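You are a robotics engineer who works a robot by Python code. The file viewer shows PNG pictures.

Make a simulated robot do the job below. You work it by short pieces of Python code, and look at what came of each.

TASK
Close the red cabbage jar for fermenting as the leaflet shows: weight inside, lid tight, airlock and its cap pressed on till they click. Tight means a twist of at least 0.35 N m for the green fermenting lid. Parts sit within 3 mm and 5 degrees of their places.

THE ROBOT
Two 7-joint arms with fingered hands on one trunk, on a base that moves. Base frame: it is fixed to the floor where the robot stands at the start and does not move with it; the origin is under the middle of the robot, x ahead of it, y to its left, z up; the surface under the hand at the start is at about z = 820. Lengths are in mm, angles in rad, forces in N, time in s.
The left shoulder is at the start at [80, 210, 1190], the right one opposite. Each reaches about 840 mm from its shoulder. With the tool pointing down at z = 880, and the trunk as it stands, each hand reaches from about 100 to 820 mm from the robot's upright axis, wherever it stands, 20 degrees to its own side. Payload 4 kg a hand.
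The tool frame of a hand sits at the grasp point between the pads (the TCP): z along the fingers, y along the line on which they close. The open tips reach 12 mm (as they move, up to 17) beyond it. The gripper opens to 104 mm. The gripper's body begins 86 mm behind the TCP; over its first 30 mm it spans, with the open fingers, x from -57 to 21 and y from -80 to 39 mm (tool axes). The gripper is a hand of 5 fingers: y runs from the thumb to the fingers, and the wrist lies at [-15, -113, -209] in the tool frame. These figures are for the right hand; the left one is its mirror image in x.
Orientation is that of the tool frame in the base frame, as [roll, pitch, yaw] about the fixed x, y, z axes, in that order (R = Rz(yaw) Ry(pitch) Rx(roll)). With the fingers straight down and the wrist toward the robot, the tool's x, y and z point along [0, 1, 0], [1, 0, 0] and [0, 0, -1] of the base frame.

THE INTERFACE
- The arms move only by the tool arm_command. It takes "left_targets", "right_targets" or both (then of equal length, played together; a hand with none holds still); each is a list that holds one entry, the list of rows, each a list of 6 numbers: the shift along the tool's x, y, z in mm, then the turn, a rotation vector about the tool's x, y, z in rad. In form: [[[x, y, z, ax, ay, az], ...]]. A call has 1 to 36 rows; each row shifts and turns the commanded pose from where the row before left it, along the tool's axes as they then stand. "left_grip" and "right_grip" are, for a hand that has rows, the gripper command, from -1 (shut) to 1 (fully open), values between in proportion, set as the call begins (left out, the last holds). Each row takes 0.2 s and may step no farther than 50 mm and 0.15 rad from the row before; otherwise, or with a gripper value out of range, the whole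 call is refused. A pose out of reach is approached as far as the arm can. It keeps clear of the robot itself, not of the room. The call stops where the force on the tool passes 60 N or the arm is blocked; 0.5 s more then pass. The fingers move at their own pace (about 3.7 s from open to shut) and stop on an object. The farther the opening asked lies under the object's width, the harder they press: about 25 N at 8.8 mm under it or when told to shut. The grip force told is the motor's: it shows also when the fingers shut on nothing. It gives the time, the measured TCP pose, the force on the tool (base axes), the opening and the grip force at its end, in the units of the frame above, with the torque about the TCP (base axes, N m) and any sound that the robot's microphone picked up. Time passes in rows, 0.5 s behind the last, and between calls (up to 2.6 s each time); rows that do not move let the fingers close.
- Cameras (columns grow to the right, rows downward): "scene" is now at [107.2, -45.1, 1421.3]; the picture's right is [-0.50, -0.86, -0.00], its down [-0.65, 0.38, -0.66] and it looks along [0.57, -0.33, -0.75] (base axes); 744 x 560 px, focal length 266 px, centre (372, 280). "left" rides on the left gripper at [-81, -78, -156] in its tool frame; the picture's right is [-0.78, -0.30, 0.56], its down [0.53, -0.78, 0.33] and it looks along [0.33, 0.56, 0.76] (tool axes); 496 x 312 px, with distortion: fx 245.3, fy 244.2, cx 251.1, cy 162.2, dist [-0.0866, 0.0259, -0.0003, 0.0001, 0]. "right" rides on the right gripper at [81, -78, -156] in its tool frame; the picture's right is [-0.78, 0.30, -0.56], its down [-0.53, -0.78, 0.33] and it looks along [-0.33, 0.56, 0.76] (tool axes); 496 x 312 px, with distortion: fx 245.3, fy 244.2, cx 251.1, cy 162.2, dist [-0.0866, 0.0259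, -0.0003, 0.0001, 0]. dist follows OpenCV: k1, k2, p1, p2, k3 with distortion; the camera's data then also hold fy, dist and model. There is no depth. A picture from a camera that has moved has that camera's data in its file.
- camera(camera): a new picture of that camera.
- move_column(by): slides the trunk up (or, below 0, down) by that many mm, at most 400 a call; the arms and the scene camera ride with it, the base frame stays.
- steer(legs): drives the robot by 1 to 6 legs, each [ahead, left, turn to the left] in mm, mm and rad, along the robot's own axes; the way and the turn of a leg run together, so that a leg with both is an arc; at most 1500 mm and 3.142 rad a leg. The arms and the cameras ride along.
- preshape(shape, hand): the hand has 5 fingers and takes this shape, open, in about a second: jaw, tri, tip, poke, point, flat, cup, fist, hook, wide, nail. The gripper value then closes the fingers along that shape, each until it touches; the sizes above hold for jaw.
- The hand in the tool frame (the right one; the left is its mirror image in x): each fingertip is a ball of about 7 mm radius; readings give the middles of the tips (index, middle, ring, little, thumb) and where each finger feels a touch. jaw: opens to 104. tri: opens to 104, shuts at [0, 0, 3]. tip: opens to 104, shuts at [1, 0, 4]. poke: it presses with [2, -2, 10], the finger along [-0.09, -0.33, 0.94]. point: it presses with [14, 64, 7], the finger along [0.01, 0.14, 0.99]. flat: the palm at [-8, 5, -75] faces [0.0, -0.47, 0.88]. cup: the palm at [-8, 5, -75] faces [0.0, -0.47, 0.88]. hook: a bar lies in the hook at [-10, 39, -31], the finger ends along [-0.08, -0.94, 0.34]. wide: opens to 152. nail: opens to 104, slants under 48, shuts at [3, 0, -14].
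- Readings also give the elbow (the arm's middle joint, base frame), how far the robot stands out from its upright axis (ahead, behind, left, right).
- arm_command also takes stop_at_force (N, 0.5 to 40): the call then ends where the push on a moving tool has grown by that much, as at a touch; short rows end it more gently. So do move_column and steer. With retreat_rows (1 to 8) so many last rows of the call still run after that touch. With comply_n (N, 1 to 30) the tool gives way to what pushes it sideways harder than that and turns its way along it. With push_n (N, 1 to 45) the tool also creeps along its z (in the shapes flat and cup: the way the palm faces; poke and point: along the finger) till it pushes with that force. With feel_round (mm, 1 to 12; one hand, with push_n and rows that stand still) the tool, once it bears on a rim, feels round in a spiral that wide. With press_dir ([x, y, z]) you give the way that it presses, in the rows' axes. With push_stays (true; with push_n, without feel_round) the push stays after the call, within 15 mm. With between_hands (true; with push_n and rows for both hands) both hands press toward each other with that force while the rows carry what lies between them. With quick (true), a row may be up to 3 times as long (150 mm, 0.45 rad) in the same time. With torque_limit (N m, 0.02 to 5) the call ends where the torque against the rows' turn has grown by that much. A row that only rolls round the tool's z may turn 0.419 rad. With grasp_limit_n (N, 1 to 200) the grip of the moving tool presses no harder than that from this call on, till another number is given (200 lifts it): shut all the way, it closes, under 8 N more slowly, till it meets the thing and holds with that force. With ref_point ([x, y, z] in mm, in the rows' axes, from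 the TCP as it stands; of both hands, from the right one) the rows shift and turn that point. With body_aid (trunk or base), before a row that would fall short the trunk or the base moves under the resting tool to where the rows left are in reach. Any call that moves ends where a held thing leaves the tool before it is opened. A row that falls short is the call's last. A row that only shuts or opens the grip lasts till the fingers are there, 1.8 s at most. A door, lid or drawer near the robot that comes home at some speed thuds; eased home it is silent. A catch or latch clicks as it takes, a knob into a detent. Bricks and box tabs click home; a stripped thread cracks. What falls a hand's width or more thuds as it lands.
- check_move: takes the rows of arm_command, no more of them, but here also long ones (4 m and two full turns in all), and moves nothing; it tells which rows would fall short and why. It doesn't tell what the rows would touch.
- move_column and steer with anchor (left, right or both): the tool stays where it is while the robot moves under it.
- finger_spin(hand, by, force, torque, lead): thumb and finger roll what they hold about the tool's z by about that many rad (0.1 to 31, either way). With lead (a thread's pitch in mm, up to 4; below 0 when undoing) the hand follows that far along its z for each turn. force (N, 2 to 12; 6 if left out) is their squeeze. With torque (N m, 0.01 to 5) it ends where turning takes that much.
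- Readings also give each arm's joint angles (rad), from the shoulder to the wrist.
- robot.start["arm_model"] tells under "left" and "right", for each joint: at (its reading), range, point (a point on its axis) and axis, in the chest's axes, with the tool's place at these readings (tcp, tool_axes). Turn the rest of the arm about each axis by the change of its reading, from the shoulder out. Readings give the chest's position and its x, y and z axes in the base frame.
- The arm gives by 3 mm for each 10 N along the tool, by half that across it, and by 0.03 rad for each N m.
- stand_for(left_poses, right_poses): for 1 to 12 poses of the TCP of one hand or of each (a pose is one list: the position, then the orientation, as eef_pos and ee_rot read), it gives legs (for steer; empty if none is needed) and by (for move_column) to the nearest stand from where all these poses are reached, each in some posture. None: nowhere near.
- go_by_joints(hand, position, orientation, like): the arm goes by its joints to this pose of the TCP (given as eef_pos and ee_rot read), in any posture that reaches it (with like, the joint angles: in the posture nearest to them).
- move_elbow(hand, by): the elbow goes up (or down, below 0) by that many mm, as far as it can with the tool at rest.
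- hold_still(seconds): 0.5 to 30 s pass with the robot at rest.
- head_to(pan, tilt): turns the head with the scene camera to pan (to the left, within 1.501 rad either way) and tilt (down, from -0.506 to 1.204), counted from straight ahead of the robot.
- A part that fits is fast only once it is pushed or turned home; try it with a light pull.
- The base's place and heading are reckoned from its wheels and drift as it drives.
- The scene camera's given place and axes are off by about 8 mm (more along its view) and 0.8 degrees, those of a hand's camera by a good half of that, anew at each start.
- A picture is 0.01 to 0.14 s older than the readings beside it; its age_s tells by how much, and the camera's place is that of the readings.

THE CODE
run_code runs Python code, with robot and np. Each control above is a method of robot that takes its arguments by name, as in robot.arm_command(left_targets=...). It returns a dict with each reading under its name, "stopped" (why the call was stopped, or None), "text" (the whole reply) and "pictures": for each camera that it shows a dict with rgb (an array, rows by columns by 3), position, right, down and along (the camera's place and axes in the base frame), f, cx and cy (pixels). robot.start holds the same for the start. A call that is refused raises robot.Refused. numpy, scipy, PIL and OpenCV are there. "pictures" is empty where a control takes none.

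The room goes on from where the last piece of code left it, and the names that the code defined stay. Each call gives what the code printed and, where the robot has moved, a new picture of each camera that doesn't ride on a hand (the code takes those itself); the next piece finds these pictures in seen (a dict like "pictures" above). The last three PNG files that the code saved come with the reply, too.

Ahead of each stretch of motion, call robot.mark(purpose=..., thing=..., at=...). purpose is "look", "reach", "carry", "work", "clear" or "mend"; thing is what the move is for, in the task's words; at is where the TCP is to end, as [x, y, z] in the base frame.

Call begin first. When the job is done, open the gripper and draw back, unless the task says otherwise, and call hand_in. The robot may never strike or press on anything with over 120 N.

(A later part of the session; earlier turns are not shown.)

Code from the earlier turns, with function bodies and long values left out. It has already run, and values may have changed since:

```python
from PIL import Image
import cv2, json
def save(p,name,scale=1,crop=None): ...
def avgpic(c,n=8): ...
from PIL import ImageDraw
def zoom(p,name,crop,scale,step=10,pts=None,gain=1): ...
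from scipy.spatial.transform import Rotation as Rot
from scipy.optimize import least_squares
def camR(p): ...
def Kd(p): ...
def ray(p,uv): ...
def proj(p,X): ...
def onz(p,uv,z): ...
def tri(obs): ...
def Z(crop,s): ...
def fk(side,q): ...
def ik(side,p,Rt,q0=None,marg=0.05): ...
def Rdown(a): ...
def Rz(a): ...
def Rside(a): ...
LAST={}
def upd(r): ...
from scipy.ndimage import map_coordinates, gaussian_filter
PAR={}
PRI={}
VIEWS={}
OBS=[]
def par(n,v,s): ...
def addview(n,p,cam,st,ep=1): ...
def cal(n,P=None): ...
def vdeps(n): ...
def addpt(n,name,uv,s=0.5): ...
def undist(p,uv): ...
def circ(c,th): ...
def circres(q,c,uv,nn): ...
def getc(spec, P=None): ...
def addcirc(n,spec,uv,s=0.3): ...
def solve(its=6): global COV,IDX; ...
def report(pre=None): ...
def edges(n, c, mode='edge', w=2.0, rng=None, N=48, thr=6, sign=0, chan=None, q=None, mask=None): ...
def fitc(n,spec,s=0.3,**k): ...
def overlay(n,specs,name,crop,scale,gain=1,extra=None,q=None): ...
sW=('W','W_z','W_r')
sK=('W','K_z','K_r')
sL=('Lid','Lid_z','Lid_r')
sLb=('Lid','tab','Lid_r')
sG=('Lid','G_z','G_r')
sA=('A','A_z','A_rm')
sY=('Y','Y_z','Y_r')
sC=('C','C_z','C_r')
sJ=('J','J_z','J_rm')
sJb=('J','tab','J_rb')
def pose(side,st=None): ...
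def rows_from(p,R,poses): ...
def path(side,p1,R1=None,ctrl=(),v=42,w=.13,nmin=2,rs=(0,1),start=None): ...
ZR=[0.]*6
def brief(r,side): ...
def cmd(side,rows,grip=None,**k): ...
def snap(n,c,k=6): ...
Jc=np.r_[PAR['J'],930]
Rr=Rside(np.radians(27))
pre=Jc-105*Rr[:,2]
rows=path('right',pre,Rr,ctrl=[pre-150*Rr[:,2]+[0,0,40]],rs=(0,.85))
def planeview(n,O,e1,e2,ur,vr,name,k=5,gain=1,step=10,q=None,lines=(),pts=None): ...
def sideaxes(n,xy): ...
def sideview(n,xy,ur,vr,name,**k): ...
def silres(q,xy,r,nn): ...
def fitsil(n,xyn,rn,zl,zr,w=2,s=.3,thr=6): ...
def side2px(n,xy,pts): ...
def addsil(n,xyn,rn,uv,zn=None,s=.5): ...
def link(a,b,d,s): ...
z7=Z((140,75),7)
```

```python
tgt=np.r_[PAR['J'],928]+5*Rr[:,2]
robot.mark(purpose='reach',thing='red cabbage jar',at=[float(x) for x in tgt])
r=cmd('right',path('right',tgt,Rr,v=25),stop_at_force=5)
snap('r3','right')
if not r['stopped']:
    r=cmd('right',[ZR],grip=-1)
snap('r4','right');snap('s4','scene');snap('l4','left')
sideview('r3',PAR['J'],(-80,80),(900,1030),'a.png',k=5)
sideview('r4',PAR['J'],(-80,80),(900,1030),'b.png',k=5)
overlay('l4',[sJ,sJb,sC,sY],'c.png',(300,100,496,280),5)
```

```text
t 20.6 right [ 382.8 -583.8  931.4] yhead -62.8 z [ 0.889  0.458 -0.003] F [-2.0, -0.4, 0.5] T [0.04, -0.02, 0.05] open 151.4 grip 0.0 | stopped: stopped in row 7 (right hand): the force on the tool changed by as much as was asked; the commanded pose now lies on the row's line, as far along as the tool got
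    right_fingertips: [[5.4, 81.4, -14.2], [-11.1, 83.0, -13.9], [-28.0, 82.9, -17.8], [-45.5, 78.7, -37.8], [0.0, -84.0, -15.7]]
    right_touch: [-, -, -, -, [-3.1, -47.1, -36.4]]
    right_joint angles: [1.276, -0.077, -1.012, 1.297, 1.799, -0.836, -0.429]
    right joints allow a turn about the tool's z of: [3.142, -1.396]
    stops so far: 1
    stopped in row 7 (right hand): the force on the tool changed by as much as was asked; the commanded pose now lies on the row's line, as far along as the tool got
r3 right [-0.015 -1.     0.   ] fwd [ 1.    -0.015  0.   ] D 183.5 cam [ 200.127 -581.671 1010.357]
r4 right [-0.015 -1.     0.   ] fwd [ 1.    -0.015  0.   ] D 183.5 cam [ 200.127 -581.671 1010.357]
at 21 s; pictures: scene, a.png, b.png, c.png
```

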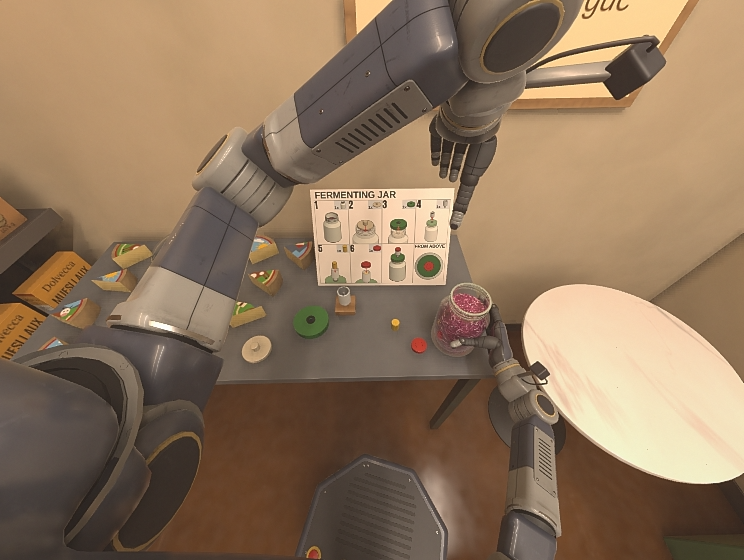

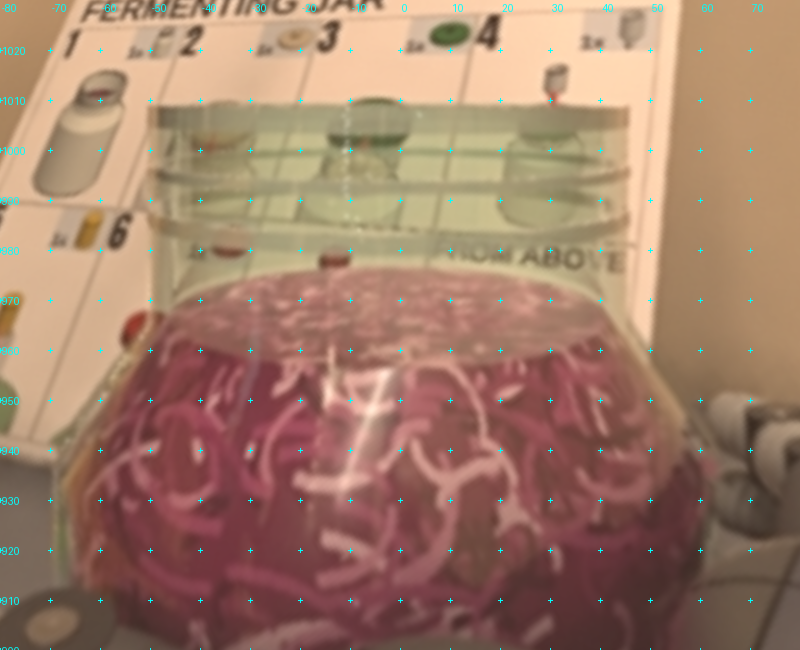

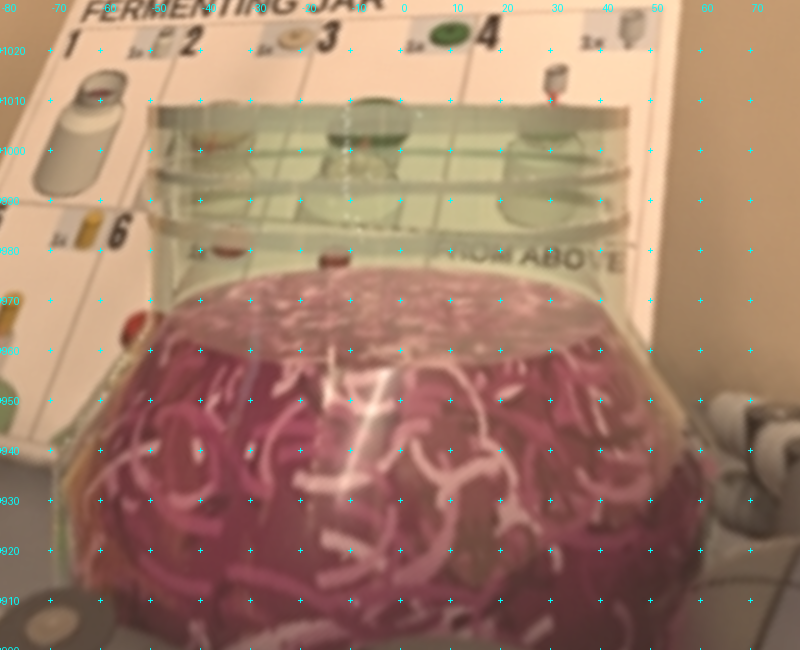

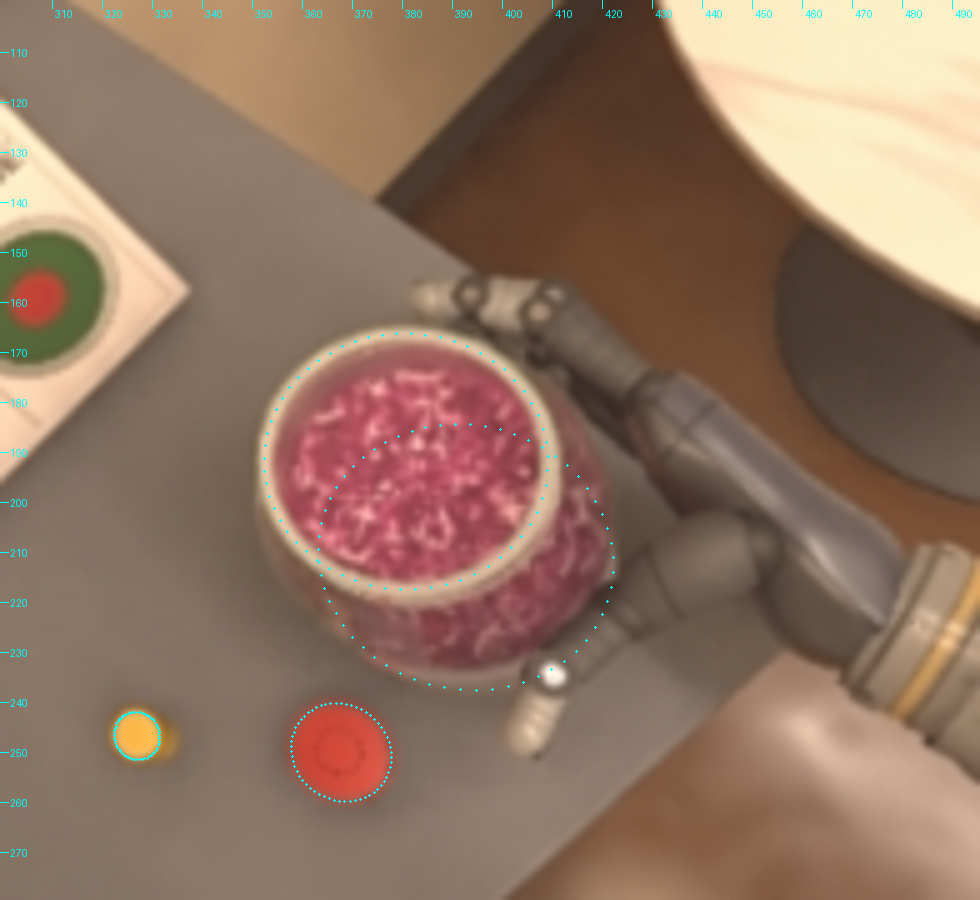

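```python
addsil('r3','J','J_ro',side2px('r3',PAR['J'],[(-50.3,1009),(45.7,1009)]),'J_zt')
robot.mark(purpose='work',thing='red cabbage jar',at=[float(x) for x in pose('right')[0]])
r=cmd('right',[ZR],grip=-1,grasp_limit_n=18)
snap('r5','right');snap('s5','scene');snap('l5','left')
sideview('r5',PAR['J'],(-80,80),(900,1030),'b.png',k=5)
overlay('l5',[sJ,sJb,sC,sY],'c.png',(300,100,496,280),5)
for n,v in VIEWS.items():
    if v['cam']!='scene':
        p,R=pose(v['cam'],v['st']);a,b,_=fk(v['cam'],v['st'][v['cam']+'_joint angles']);C=np.array(v['st']['chest axes']).T;pf=C@a+v['st']['chest position'];Rf=C@b
        print(n,p,v['p']['position'],R.T@(v['p']['position']-p),R.T@v['p']['along'],'fk',pf-p,Rf.T@(v['p']['position']-pf))
    else: print(n,v['p']['position'],v['p']['along'].tolist(),v['st']['chest position'],v['st']['robot x, y, heading'])
```

```text
t 22.3 right [ 381.8 -585.8  931.7] yhead -63.2 z [ 0.892  0.451 -0.002] F [-3.3, -2.6, -0.5] T [-0.13, 0.03, -0.13] open 136.0 grip 4.9 | stopped: None
    left_mean force: [-0.2, 0.12, 0.07]
    right_mean force: [-2.41, -0.33, 0.06]
    right_fingertips: [[5.6, 67.3, -2.7], [-10.3, 67.9, -1.8], [-26.6, 67.9, -3.9], [-42.7, 65.3, -24.5], [0.2, -82.1, -13.7]]
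    right_touch: [[7.0, 57.8, -20.0], [-11.2, 61.6, -2.0], [-27.2, 62.4, -4.0], [-43.6, 49.5, -34.3], [-3.0, -48.2, -35.9]]
    right_joint angles: [1.278, -0.08, -1.011, 1.297, 1.801, -0.834, -0.436]
    right joints allow a turn about the tool's z of: [3.142, -1.396]
    stops so far: 1
r5 right [-0.014 -1.     0.   ] fwd [ 1.    -0.014  0.   ] D 182.9 cam [ 200.661 -581.923 1010.735]
s0 [ 107.2  -45.1 1421.3] [0.5722, -0.3335, -0.7492] [3.5, -1.3, 1190.7] [4.5, 2.9, -0.004]
s1 [ 154.5 -225.8 1518.8] [0.5686, -0.2828, -0.7725] [57.1, -168.8, 1290.9] [55.2, -166.6, -0.714]
l0 [ 479.5  -12.4 1188.9] [ 399.7  -92.6 1345.9] [ -79.792  -80.144 -157.033] [0.332 0.557 0.761] fk [-2.585  3.941  3.583] [ -84.068  -76.912 -153.612]
l1 [ 410.1 -487.7 1290.5] [ 297.6 -498.8 1445.7] [ -81.734  -77.677 -155.41 ] [0.334 0.553 0.764] fk [-0.699  3.335  1.091] [ -83.855  -75.209 -154.178]
r0 [ 373.7 -489.6 1150.2] [ 296.6 -407.2 1304.2] [  82.57   -77.482 -153.717] [-0.333  0.557  0.76 ] fk [-1.405  2.515  2.261] [  79.827  -75.356 -151.941]
r1 [  18.5 -780.2 1249.1] [  12.5 -668.  1404.3] [  80.958  -78.328 -154.992] [-0.333  0.555  0.762] fk [-1.43   2.587  2.265] [  79.616  -75.246 -153.067]
r2 [ 290.2 -628.3  929.3] [ 117.8 -631.7 1011. ] [  81.848  -74.447 -155.456] [-0.333  0.555  0.762] fk [-0.18   1.616  2.625] [  79.123  -72.784 -156.144]
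s2 [ 155.4 -224.5 1519. ] [0.5681, -0.2833, -0.7726] [57.7, -167.7, 1290.8] [55.2, -166.6, -0.714]
r3 [ 382.8 -583.8  931.4] [ 208.  -586.  1012.4] [  80.343  -78.254 -156.66 ] [-0.331  0.555  0.763] fk [-0.139  2.517  1.039] [  79.746  -75.787 -157.549]
r4 [ 382.8 -583.8  931.4] [ 208.  -586.  1012.4] [  80.343  -78.254 -156.66 ] [-0.331  0.555  0.763] fk [-0.139  2.517  1.039] [  79.746  -75.787 -157.549]
s4 [ 155.1 -224.1 1518.4] [0.5683, -0.2835, -0.7724] [58.4, -166.2, 1289.2] [55.1, -166.6, -0.714]
l4 [ 410.1 -486.7 1289.9] [ 297.7 -497.5 1445.7] [ -81.441  -77.798 -156.009] [0.332 0.554 0.763] fk [0.382 3.992 1.034] [ -85.202  -75.438 -154.733]
r5 [ 381.8 -585.8  931.7] [ 208.5 -586.3 1012.8] [  80.958  -77.629 -155.016] [-0.333  0.555  0.762] fk [-0.517  2.077  1.744] [  79.256  -75.773 -155.351]
s5 [ 155.1 -225.  1518.4] [0.5683, -0.2832, -0.7726] [57.3, -168.1, 1290.6] [55.1, -166.6, -0.714]
l5 [ 409.7 -487.3 1289.9] [ 297.1 -497.7 1446.3] [ -81.268  -78.211 -156.609] [0.334 0.553 0.763] fk [-0.611  3.14   2.19 ] [ -83.481  -75.738 -154.266]
at 22 s; pictures: scene, b.png, c.png
```

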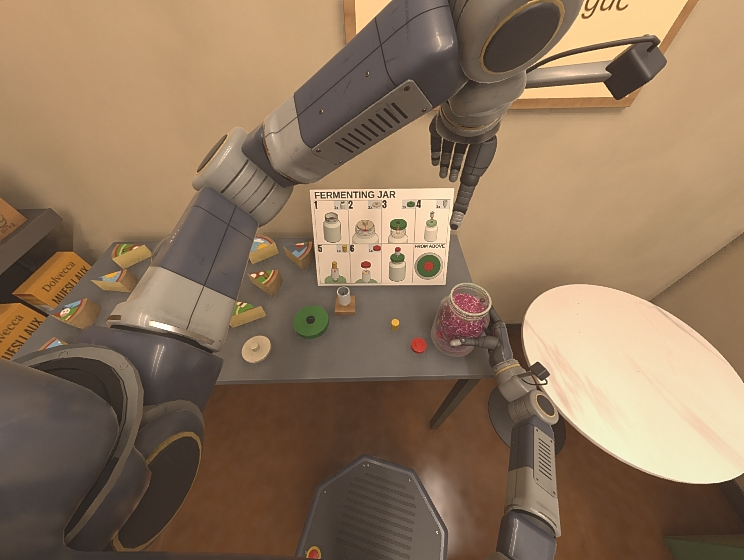

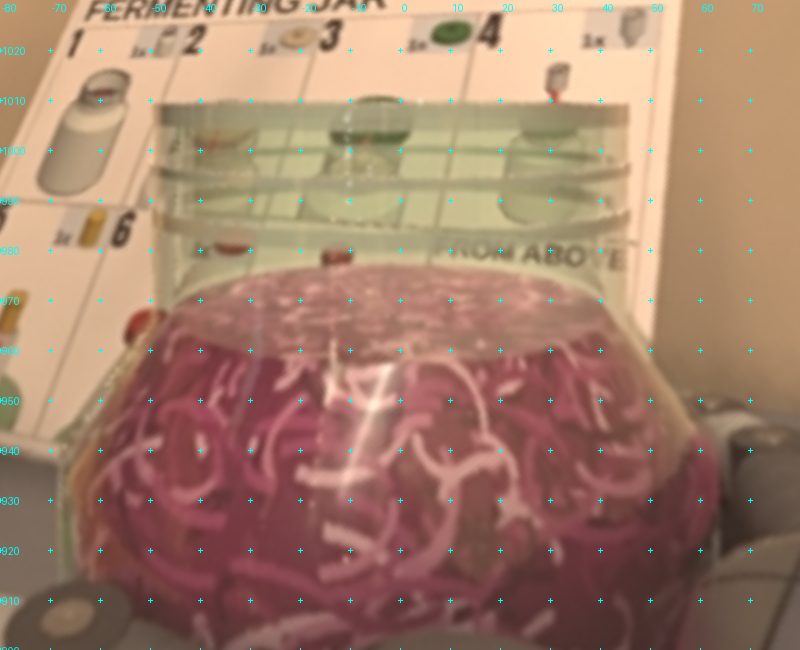

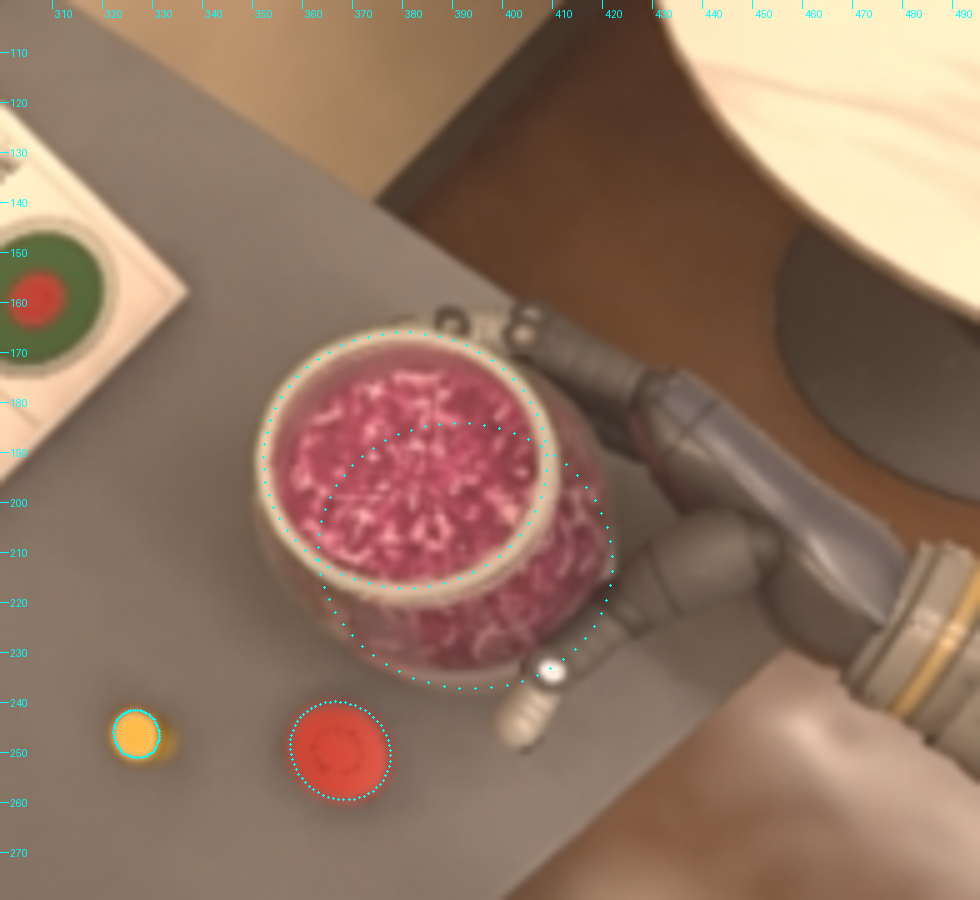

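```python
def addview(n,p,cam,st,ep=1):
    VIEWS[n]=dict(p=p,cam=cam,ep=ep,st=dict(st));par('v_'+n,np.zeros(6),[.6,.6,.6,.0007,.0007,.0007])
for n in VIEWS: PRI['v_'+n]=(np.zeros(6),np.array([.6,.6,.6,.0007,.0007,.0007]))
G=lambda mm,full=104:-1+2*mm/full
robot.mark(purpose='reach',thing='weight',at=[589.,-75.5,843.])
r=upd(robot.preshape(shape='tri',hand='left'));brief(r,'left');print(r['right_finger_force'],r['right_ft_force'])
Rw=Rdown(np.radians(-50));tgt=np.r_[PAR['W'],895]
rows=path('left',tgt,Rw,ctrl=[tgt+[-10,-20,260]])
c=robot.check_move(left_targets=[rows+[[0,0,55,0,0,0]]])['text'];print(len(rows),c)
if c.startswith('every'):
    r=cmd('left',rows,grip=G(46));print(r['right_finger_force'],r['right_ft_force'])
    snap('l6','left');snap('s6','scene')
    overlay('l6',[sW,sK,sL,sLb,sG,sA],'b.png',(0,0,496,312),2.4)
```

```text
t 23.2 left [ 410.6 -486.6 1290.3] yhead -40.9 z [ 0.002  0.001 -1.   ] F [0.1, -0.4, -0.1] T [0.0, 0.01, 0.04] open 102.2 grip 0.0 | stopped: None
    left_fingertips: [[-7.6, 57.6, 3.6], [8.9, 58.8, 4.4], [25.1, -7.3, -53.2], [37.2, -8.6, -57.3], [0.8, -60.2, 1.4]]
    left_joint angles: [0.101, 1.763, -0.977, 1.52, 1.038, -2.016, 1.164]
    right_touch: [[6.1, 60.8, -3.1], [-11.2, 60.8, -2.3], [-27.3, 61.1, -2.2], [-43.8, 49.4, -32.6], [-2.2, -49.3, -35.3]]
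    stops so far: 1
5.0 [-1.7, -4.3, -0.2]
18 every row is in reach
left fingertips at the last pose, as now bent (base frame): [[619.0, -124.0, 837.0], [632.0, -114.0, 836.0], [602.0, -53.0, 893.0], [610.0, -43.0, 897.0], [549.0, -28.0, 838.0]]
t 28.0 left [586.2 -74.6 896.3] yhead -49.9 z [-0.005  0.002 -1.   ] F [0.0, 0.2, 0.2] T [0.01, 0.03, 0.02] open 46.1 grip 0.1 | stopped: None
    left_fingertips: [[-9.4, 30.2, 3.5], [8.6, 29.7, 3.8], [25.3, -7.0, -56.0], [35.8, -8.7, -61.2], [-0.2, -30.8, 3.3]]
    left_joint angles: [1.717, 0.112, -0.761, 1.817, 0.644, -1.566, -0.993]
    right_touch: [[7.1, 57.4, -18.7], [-10.8, 60.8, -1.1], [-27.2, 61.4, -2.7], [-43.2, 48.6, -32.9], [-3.5, -49.4, -35.2]]
    left joints allow a turn about the tool's z of: [2.967, -1.571]
    stops so far: 1
4.5 [-2.9, -3.8, -0.6]
at 28 s; pictures: scene, b.png
```

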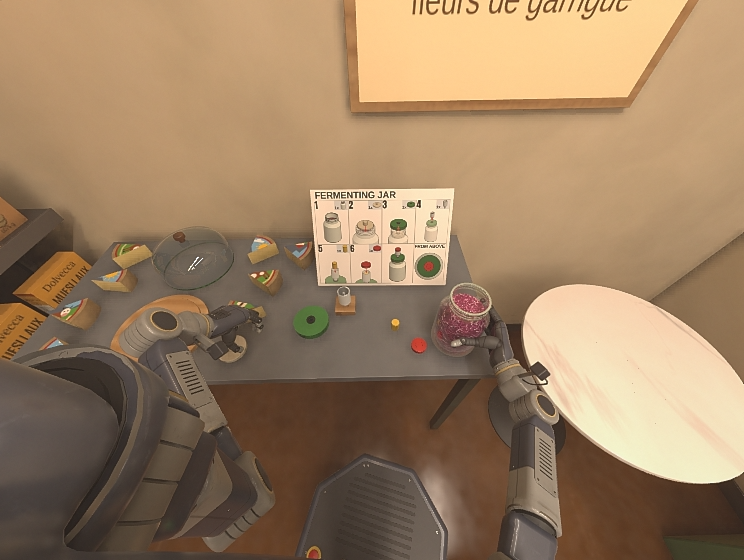

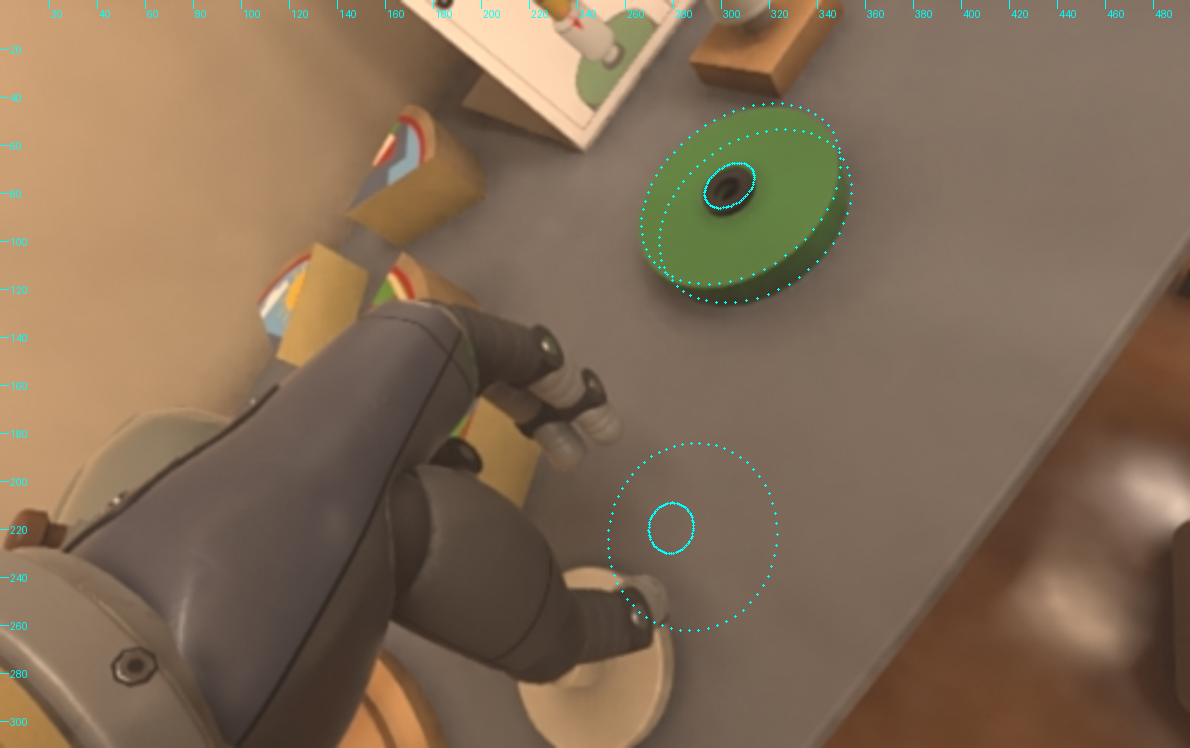

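```python
print(LAST['text'])
zoom(VIEWS['s5']['p'],'a.png',(150,230,380,390),5)
zoom(VIEWS['s6']['p'],'b.png',(150,230,380,390),5)
zoom(VIEWS['l6']['p'],'c.png',(190,215,310,312),8)
```

```text
t: 28.0
left_eef_pos: [586.2, -74.6, 896.3]
left_ee_rot: [-3.137, 0.003, 0.7]
left_ft_force: [0.0, 0.2, 0.2]
left_torque: [0.01, 0.03, 0.02]
left_opening: 46.1
left_finger_force: 0.1
left_shape: tri
left_fingertips: [[-9.4, 30.2, 3.5], [8.6, 29.7, 3.8], [25.3, -7.0, -56.0], [35.8, -8.7, -61.2], [-0.2, -30.8, 3.3]]
left_joint angles: [1.717, 0.112, -0.761, 1.817, 0.644, -1.566, -0.993]
left_elbow: [255.1, -35.3, 987.6]
right_eef_pos: [381.7, -587.0, 931.7]
right_ee_rot: [2.406, -1.564, 1.202]
right_ft_force: [-2.9, -3.8, -0.6]
right_torque: [-0.22, 0.03, -0.08]
right_opening: 137.7
right_finger_force: 4.5
right_shape: wide
right_fingertips: [[6.2, 68.4, -3.0], [-10.7, 66.9, -1.2], [-27.7, 66.7, -4.1], [-43.9, 64.5, -24.3], [-0.3, -83.5, -14.1]]
right_touch: [[7.1, 57.4, -18.7], [-10.8, 60.8, -1.1], [-27.2, 61.4, -2.7], [-43.2, 48.6, -32.9], [-3.5, -49.4, -35.2]]
right_joint angles: [1.279, -0.073, -1.014, 1.293, 1.808, -0.831, -0.443]
right_elbow: [-20.1, -338.9, 993.0]
left joints allow a turn about the tool's z of: [2.967, -1.571]
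trunk travel left (down, up): [-665.0, 175.0]
robot x, y, heading: [55.1, -166.6, -0.714]
stands out: [594.0, 270.0, 502.0, 314.0]
chest position: [58.4, -165.5, 1291.4]
chest axes: [[0.7553, -0.6553, -0.0015], [0.6553, 0.7553, 0.0003], [0.001, -0.0013, 1.0]]
head pan, tilt: [0.251, 0.881]
stops so far: 1
at 28 s; pictures: a.png, b.png, c.png
```

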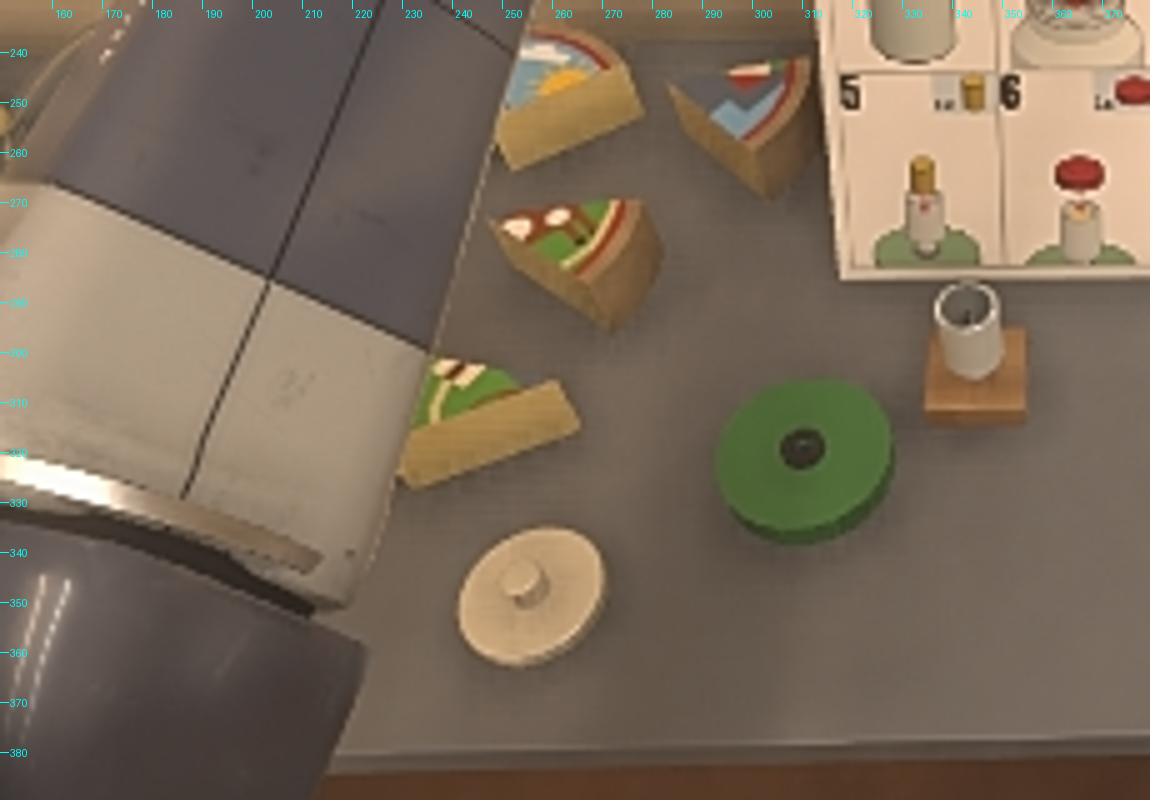

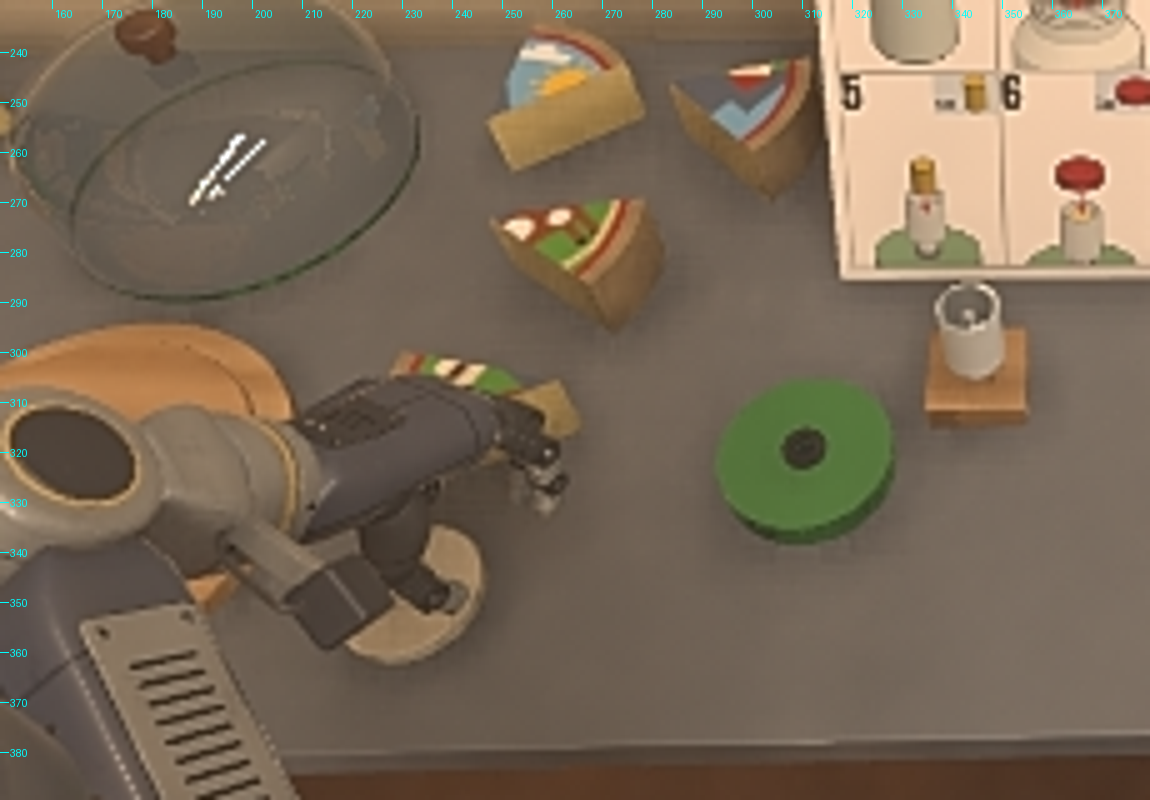

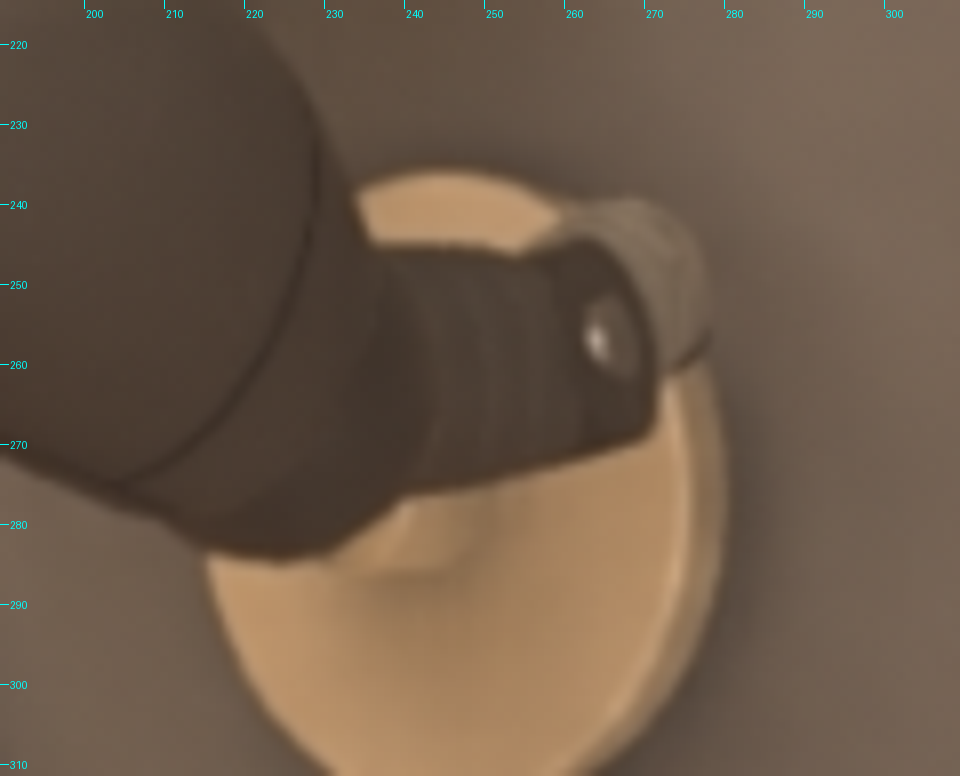

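```python
z8=Z((190,215),8);uv=np.array([z8(*p) for p in[(370,186),(440,170),(520,190),(690,480),(682,590),(620,715),(215,600),(280,725)]])
q=cal('l6');s=least_squares(lambda c:circres(q,np.r_[c,PAR['W_z'],PAR['W_r']],uv,undist(q,uv)),[612,-20]);print(s.x,s.fun)
par('W2',s.x,50);sW2=('W2','W_z','W_r');sK2=('W2','K_z','K_r')
m6=lambda p:(p[0]<237 and p[1]<286) or (p[0]>257 and p[1]<264)
for it in range(2):
    fitc('l6',sW2,sign=1,w=2.5,mask=m6);fitc('l6',sL,w=2.5);fitc('l6',sLb,w=2.5,rng=[(-60,60)]);fitc('l6',sG,w=1.5,rng=[(90,270)]);fitc('l6',('Lid','Lid_z','G_r'),w=1.5,rng=[(-80,80)])
    fitc('l6',('W2','tab','W_r'),sign=1,w=2,rng=[(-50,50)],mask=m6)
    if it==0: addpt('l6','p_leafBL',Z((0,0),2.4)(582,150),.7)
    solve(4)
report(('cam','tab','W','J','Lid','A','Y','C','G'));print([(o['tag'],round(o['rms'],2)) for o in OBS if o['rms']>.4])
p,R=pose('left');tips=np.array(LAST['left_fingertips'])@R.T+p
overlay('l6',[sW2,sK2,sL,sLb,sG],'b.png',(180,30,380,312),4,extra=tips)
```

```text
[621.52  -11.901] [-0.172 -0.311  0.213  0.021 -0.397  0.048 -0.196 -0.145]
cam_scene [-0.834, 0.4355, 7.7292, -0.0006, -0.0116, -0.0029] +- [1.911, 1.718, 1.477, 0.002, 0.002, 0.001]
cam_left [1.1199, -5.4224, -1.7436, 0.0015, -0.0018, 0.0071] +- [1.108, 1.274, 1.267, 0.002, 0.002, 0.002]
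cam_right [2.8064, 3.9649, -6.9569, -0.0004, -0.0033, -0.0016] +- [1.035, 0.993, 1.31, 0.002, 0.002, 0.001]
tab [820.3] +- [1.0]
W [590.8, -74.3] +- [1.3, 1.3]
W_z [829.9] +- [1.1]
W_r [38.8] +- [0.1]
Lid [604.3, -236.5] +- [1.2, 1.2]
Lid_z [839.6] +- [1.0]
Lid_r [50.8] +- [0.1]
G_z [843.7] +- [1.0]
G_r [12.7] +- [0.1]
A [613.3, -348.8] +- [1.2, 1.1]
A_z [901.6] +- [1.0]
A_rm [16.8] +- [0.1]
Y [483.4, -450.5] +- [1.2, 1.1]
Y_z [850.2] +- [1.0]
Y_r [11.0] +- [0.1]
C [401.6, -480.8] +- [1.1, 1.1]
C_z [830.5] +- [1.2]
C_r [21.3] +- [0.1]
J [384.7, -584.6] +- [1.1, 1.1]
J_z [1007.8] +- [0.9]
J_rm [44.0] +- [0.1]
J_rb [61.2] +- [0.4]
J_ro [46.4] +- [0.3]
J_zt [1009.1] +- [0.9]
A_ro [17.8] +- [2.0]
W2 [623.2, -12.6] +- [1.3, 1.4]
[(('s0', ('A', 'A_z', 'A_rm')), 0.42), (('s0', ('J', 'J_z', 'J_rm')), 0.53), (('r2', 'msil', 'J', 'J_ro', 'J_zt'), 0.73), (('r2', 'p_leafBL'), 0.66), (('l6', 'p_leafBL'), 0.45)]
at 28 s; pictures: b.png
```

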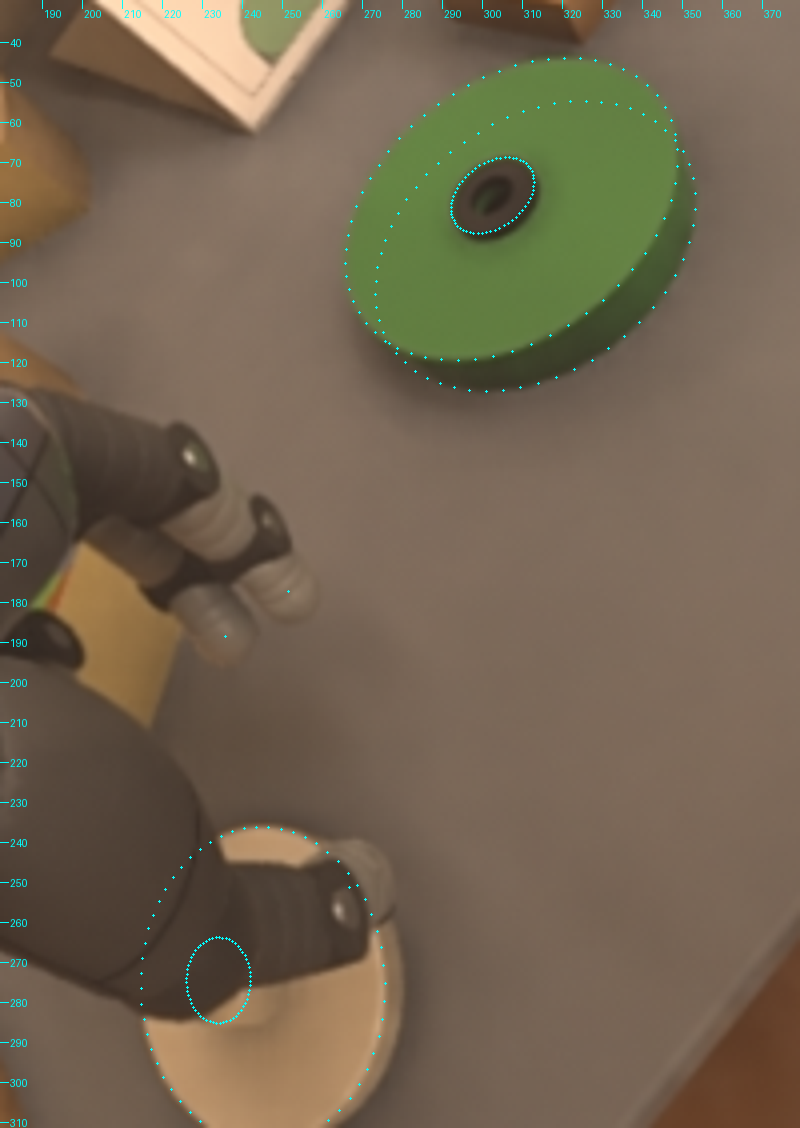

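```python
print([onz(cal('s5'),uv,820).round() for uv in[(232.5,327),(265,315)]])
MOUNT={'left':np.array([-81.1,-78.,-155.8]),'right':np.array([81.1,-78.,-155.8])}
def fused(side,n=None):
    st=VIEWS[n]['st'] if n else LAST;pic=VIEWS[n]['p'] if n else robot.camera(camera=side)['pictures'][side]
    Ms=Rot.from_matrix([pose(side,v['st'])[1].T@camR(v['p']) for v in VIEWS.values() if v['cam']==side]).mean().as_matrix()
    p,R=pose(side,st);R2=Rot.from_matrix([R,camR(pic)@Ms.T]).mean([.25,.75]).as_matrix()
    return .3*p+.7*(pic['position']-R2@MOUNT[side]),R2
def go(side,p1,R1=None,grip=None,ctrl=(),v=42,w=.13,rs=(0,1),nmin=2,tail=0,**k):
    rows=path(side,np.array(p1,float),R1,ctrl,v,w,nmin,rs,start=fused(side))
    c=robot.check_move(**{side+'_targets':[rows]})['text']
    if not c.startswith('every'): raise Exception(c)
    r=cmd(side,rows+[ZR]*tail,grip,**k);print('    fused',fused(side)[0]);return r
def mark(purpose,thing,at): robot.mark(purpose=purpose,thing=thing,at=[round(float(x),1) for x in at])
mark('reach','weight',np.r_[PAR['W2'],843.5])
r=go('left',np.r_[PAR['W2'],866],Rw,ctrl=[np.r_[PAR['W2'],897]],v=22)
snap('l7','left')
overlay('l7',[sW2,sK2,sL,sLb,sG],'b.png',(160,20,380,300),4)
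```

```text
[array([695., -23., 820.]), array([ 694., -118.,  820.])]
t 29.5 left [625.4 -12.4 864. ] yhead -50.4 z [-0.    -0.005 -1.   ] F [-0.1, 0.4, 0.1] T [0.01, -0.01, -0.02] open 46.1 grip 0.1 | stopped: None
    left_fingertips: [[-9.4, 30.2, 3.5], [8.6, 29.7, 3.8], [25.3, -7.0, -56.0], [35.8, -8.7, -61.2], [-0.2, -30.8, 3.3]]
    left_joint angles: [1.538, 0.26, -0.473, 1.531, 0.726, -1.518, -1.175]
    right_touch: [[6.7, 57.2, -18.4], [-10.8, 61.8, -0.9], [-28.4, 60.5, -2.8], [-43.9, 49.4, -33.5], [-2.2, -48.7, -34.7]]
    left joints allow a turn about the tool's z of: [2.618, -2.618]
    stops so far: 1
    fused [625.095 -12.98  863.745]
at 29 s; pictures: scene, b.png
```

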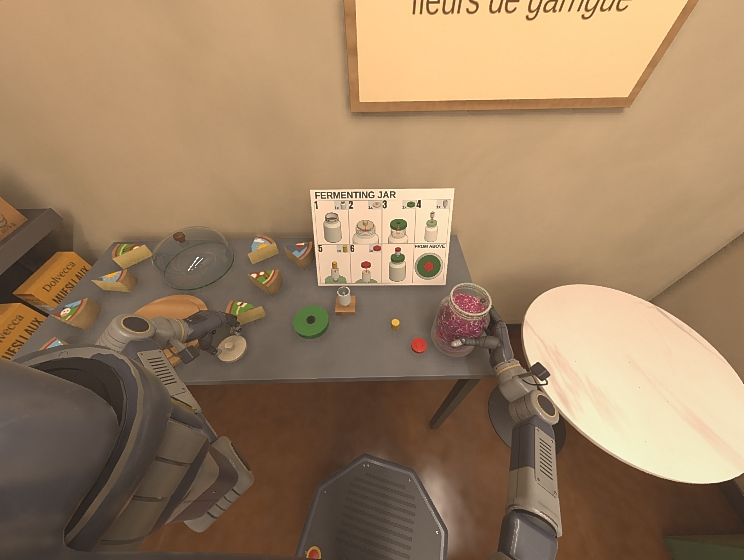

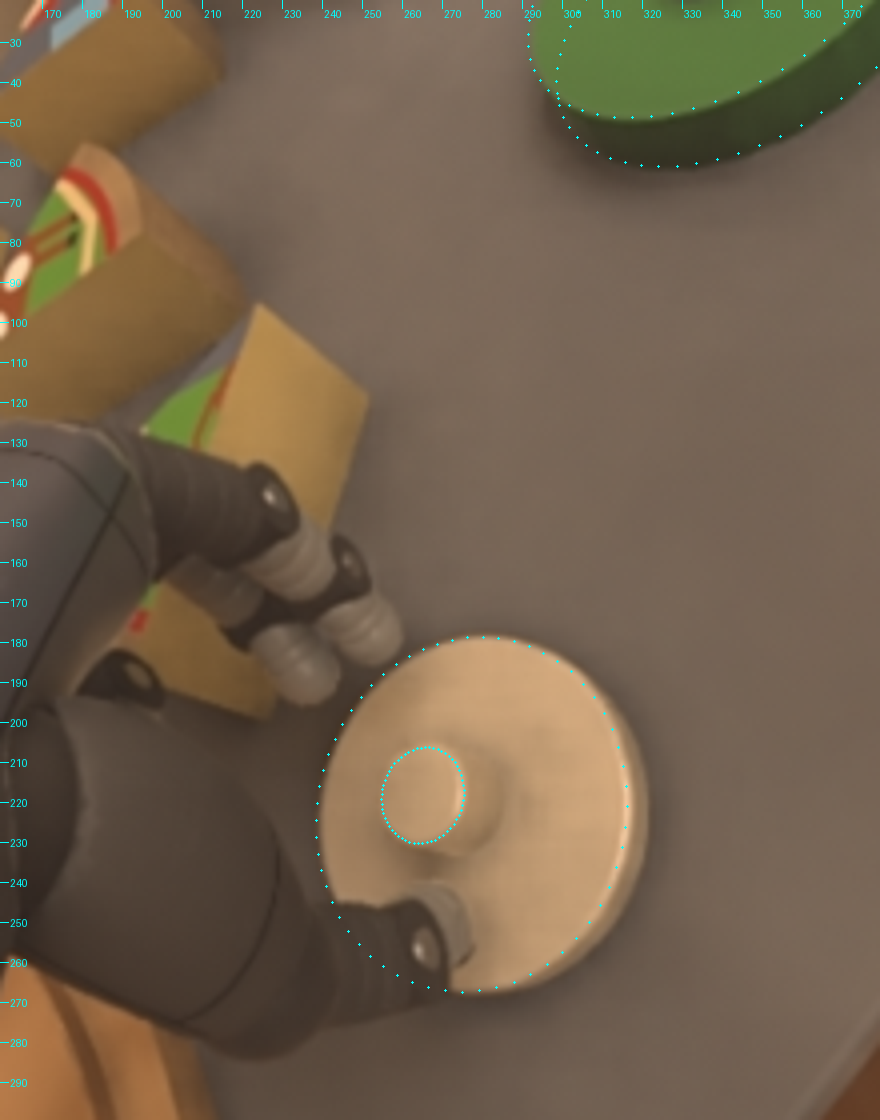

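```python
m7=lambda p:(p[0]<274 and p[1]>242)
fitc('l7',sW2,sign=1,w=2,mask=m7);fitc('l7',sL,w=2);fitc('l7',sLb,w=2,rng=[(-60,60)]);fitc('l7',('W2','tab','W_r'),sign=1,w=2,rng=[(-40,40)],mask=m7);fitc('l7',sK2,sign=1,w=1.5,thr=4)
solve(4);report(('tab','W','K','Lid'))
CMD={'left':fused('left'),'right':fused('right')}
def apply_rows(p,R,rows):
    for r in rows: p=p+R@np.array(r[:3]);R=R@Rot.from_rotvec(r[3:]).as_matrix()
    return p,R
def run(side,rows,grip=None,**k):
    pp,Rp=apply_rows(*CMD[side],rows);r=cmd(side,rows,grip,**k);pf,Rf=fused(side)
    a=1. if (r['stopped'] or 'push_n' in k or 'comply_n' in k) else .3
    CMD[side]=((1-a)*pp+a*pf,Rot.from_matrix([Rp,Rf]).mean([1-a+1e-9,a]).as_matrix())
    print('    fused',pf,'cmd',CMD[side][0]);return r
def go(side,p1,R1=None,grip=None,ctrl=(),v=42,w=.13,rs=(0,1),nmin=2,tail=0,**k):
    rows=path(side,np.array(p1,float),R1,ctrl,v,w,nmin,rs,start=CMD[side])
    c=robot.check_move(**{side+'_targets':[rows]})['text']
    if not c.startswith('every'): raise Exception(c)
    return run(side,rows+[ZR]*tail,grip,**k)
r=go('left',np.r_[PAR['W2'],842.5],Rw,v=10,grip=G(38))
r=run('left',[ZR],grip=-1,grasp_limit_n=14)
snap('l8','left')
overlay('l8',[sW2,sK2],'b.png',(180,120,340,290),6)
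```

```text
tab [819.7] +- [1.0]
W [590.8, -73.9] +- [1.2, 1.2]
W_z [829.5] +- [1.0]
W_r [38.9] +- [0.1]
K_z [846.8] +- [1.0]
K_r [10.4] +- [0.1]
Lid [604.4, -236.2] +- [1.1, 1.1]
Lid_z [839.3] +- [1.0]
Lid_r [50.9] +- [0.1]
W2 [623.1, -12.5] +- [1.2, 1.3]
t 30.7 left [622.3 -11.4 844. ] yhead -49.8 z [ 0.006  0.004 -1.   ] F [-1.1, -0.6, 1.7] T [-0.01, -0.02, -0.02] open 38.7 grip 0.1 | stopped: None
    left_fingertips: [[-8.7, 25.8, 3.7], [9.3, 26.1, 4.4], [25.3, -7.0, -56.0], [35.8, -8.7, -61.2], [-0.1, -27.4, 2.5]]
    left_touch: [[-13.0, 27.5, 11.9], -, -, -, -]
    left_joint angles: [1.541, 0.23, -0.468, 1.496, 0.709, -1.466, -1.218]
    right_touch: [[6.6, 56.8, -19.1], [-10.6, 60.8, -1.0], [-28.4, 61.0, -2.3], [-44.4, 49.7, -32.5], [-2.3, -48.9, -34.9]]
    left joints allow a turn about the tool's z of: [2.443, -2.793]
    stops so far: 1
    fused [622.705 -10.9   843.623] cmd [622.951 -11.99  842.837]
t 32.8 left [622.5 -11.6 844.2] yhead -49.8 z [ 0.006  0.004 -1.   ] F [1.6, -0.6, 3.0] T [-0.09, -0.02, 0.03] open 15.2 grip 14.3 | stopped: None
    left_mean force: [0.62, -0.51, 2.44]
    left_fingertips: [[-10.0, 13.7, 4.0], [9.2, 13.1, 2.8], [24.8, -7.0, -61.6], [36.2, -6.7, -66.8], [0.2, -15.6, 2.0]]
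    left_touch: [[-6.9, 11.9, 5.8], [5.2, 10.3, 1.7], -, -, [-1.0, -9.1, 3.6]]
    left_joint angles: [1.541, 0.23, -0.468, 1.496, 0.709, -1.466, -1.216]
    right_mean force: [-3.01, -3.65, 0.19]
    right_touch: [[7.3, 58.1, -19.2], [-11.1, 60.6, -0.4], [-27.7, 62.0, -3.7], [-44.0, 48.9, -33.1], [-1.9, -49.1, -35.2]]
    left joints allow a turn about the tool's z of: [2.443, -2.793]
    stops so far: 1
    fused [622.912 -11.088 843.831] cmd [622.939 -11.72  843.135]
at 33 s; pictures: scene, b.png
```

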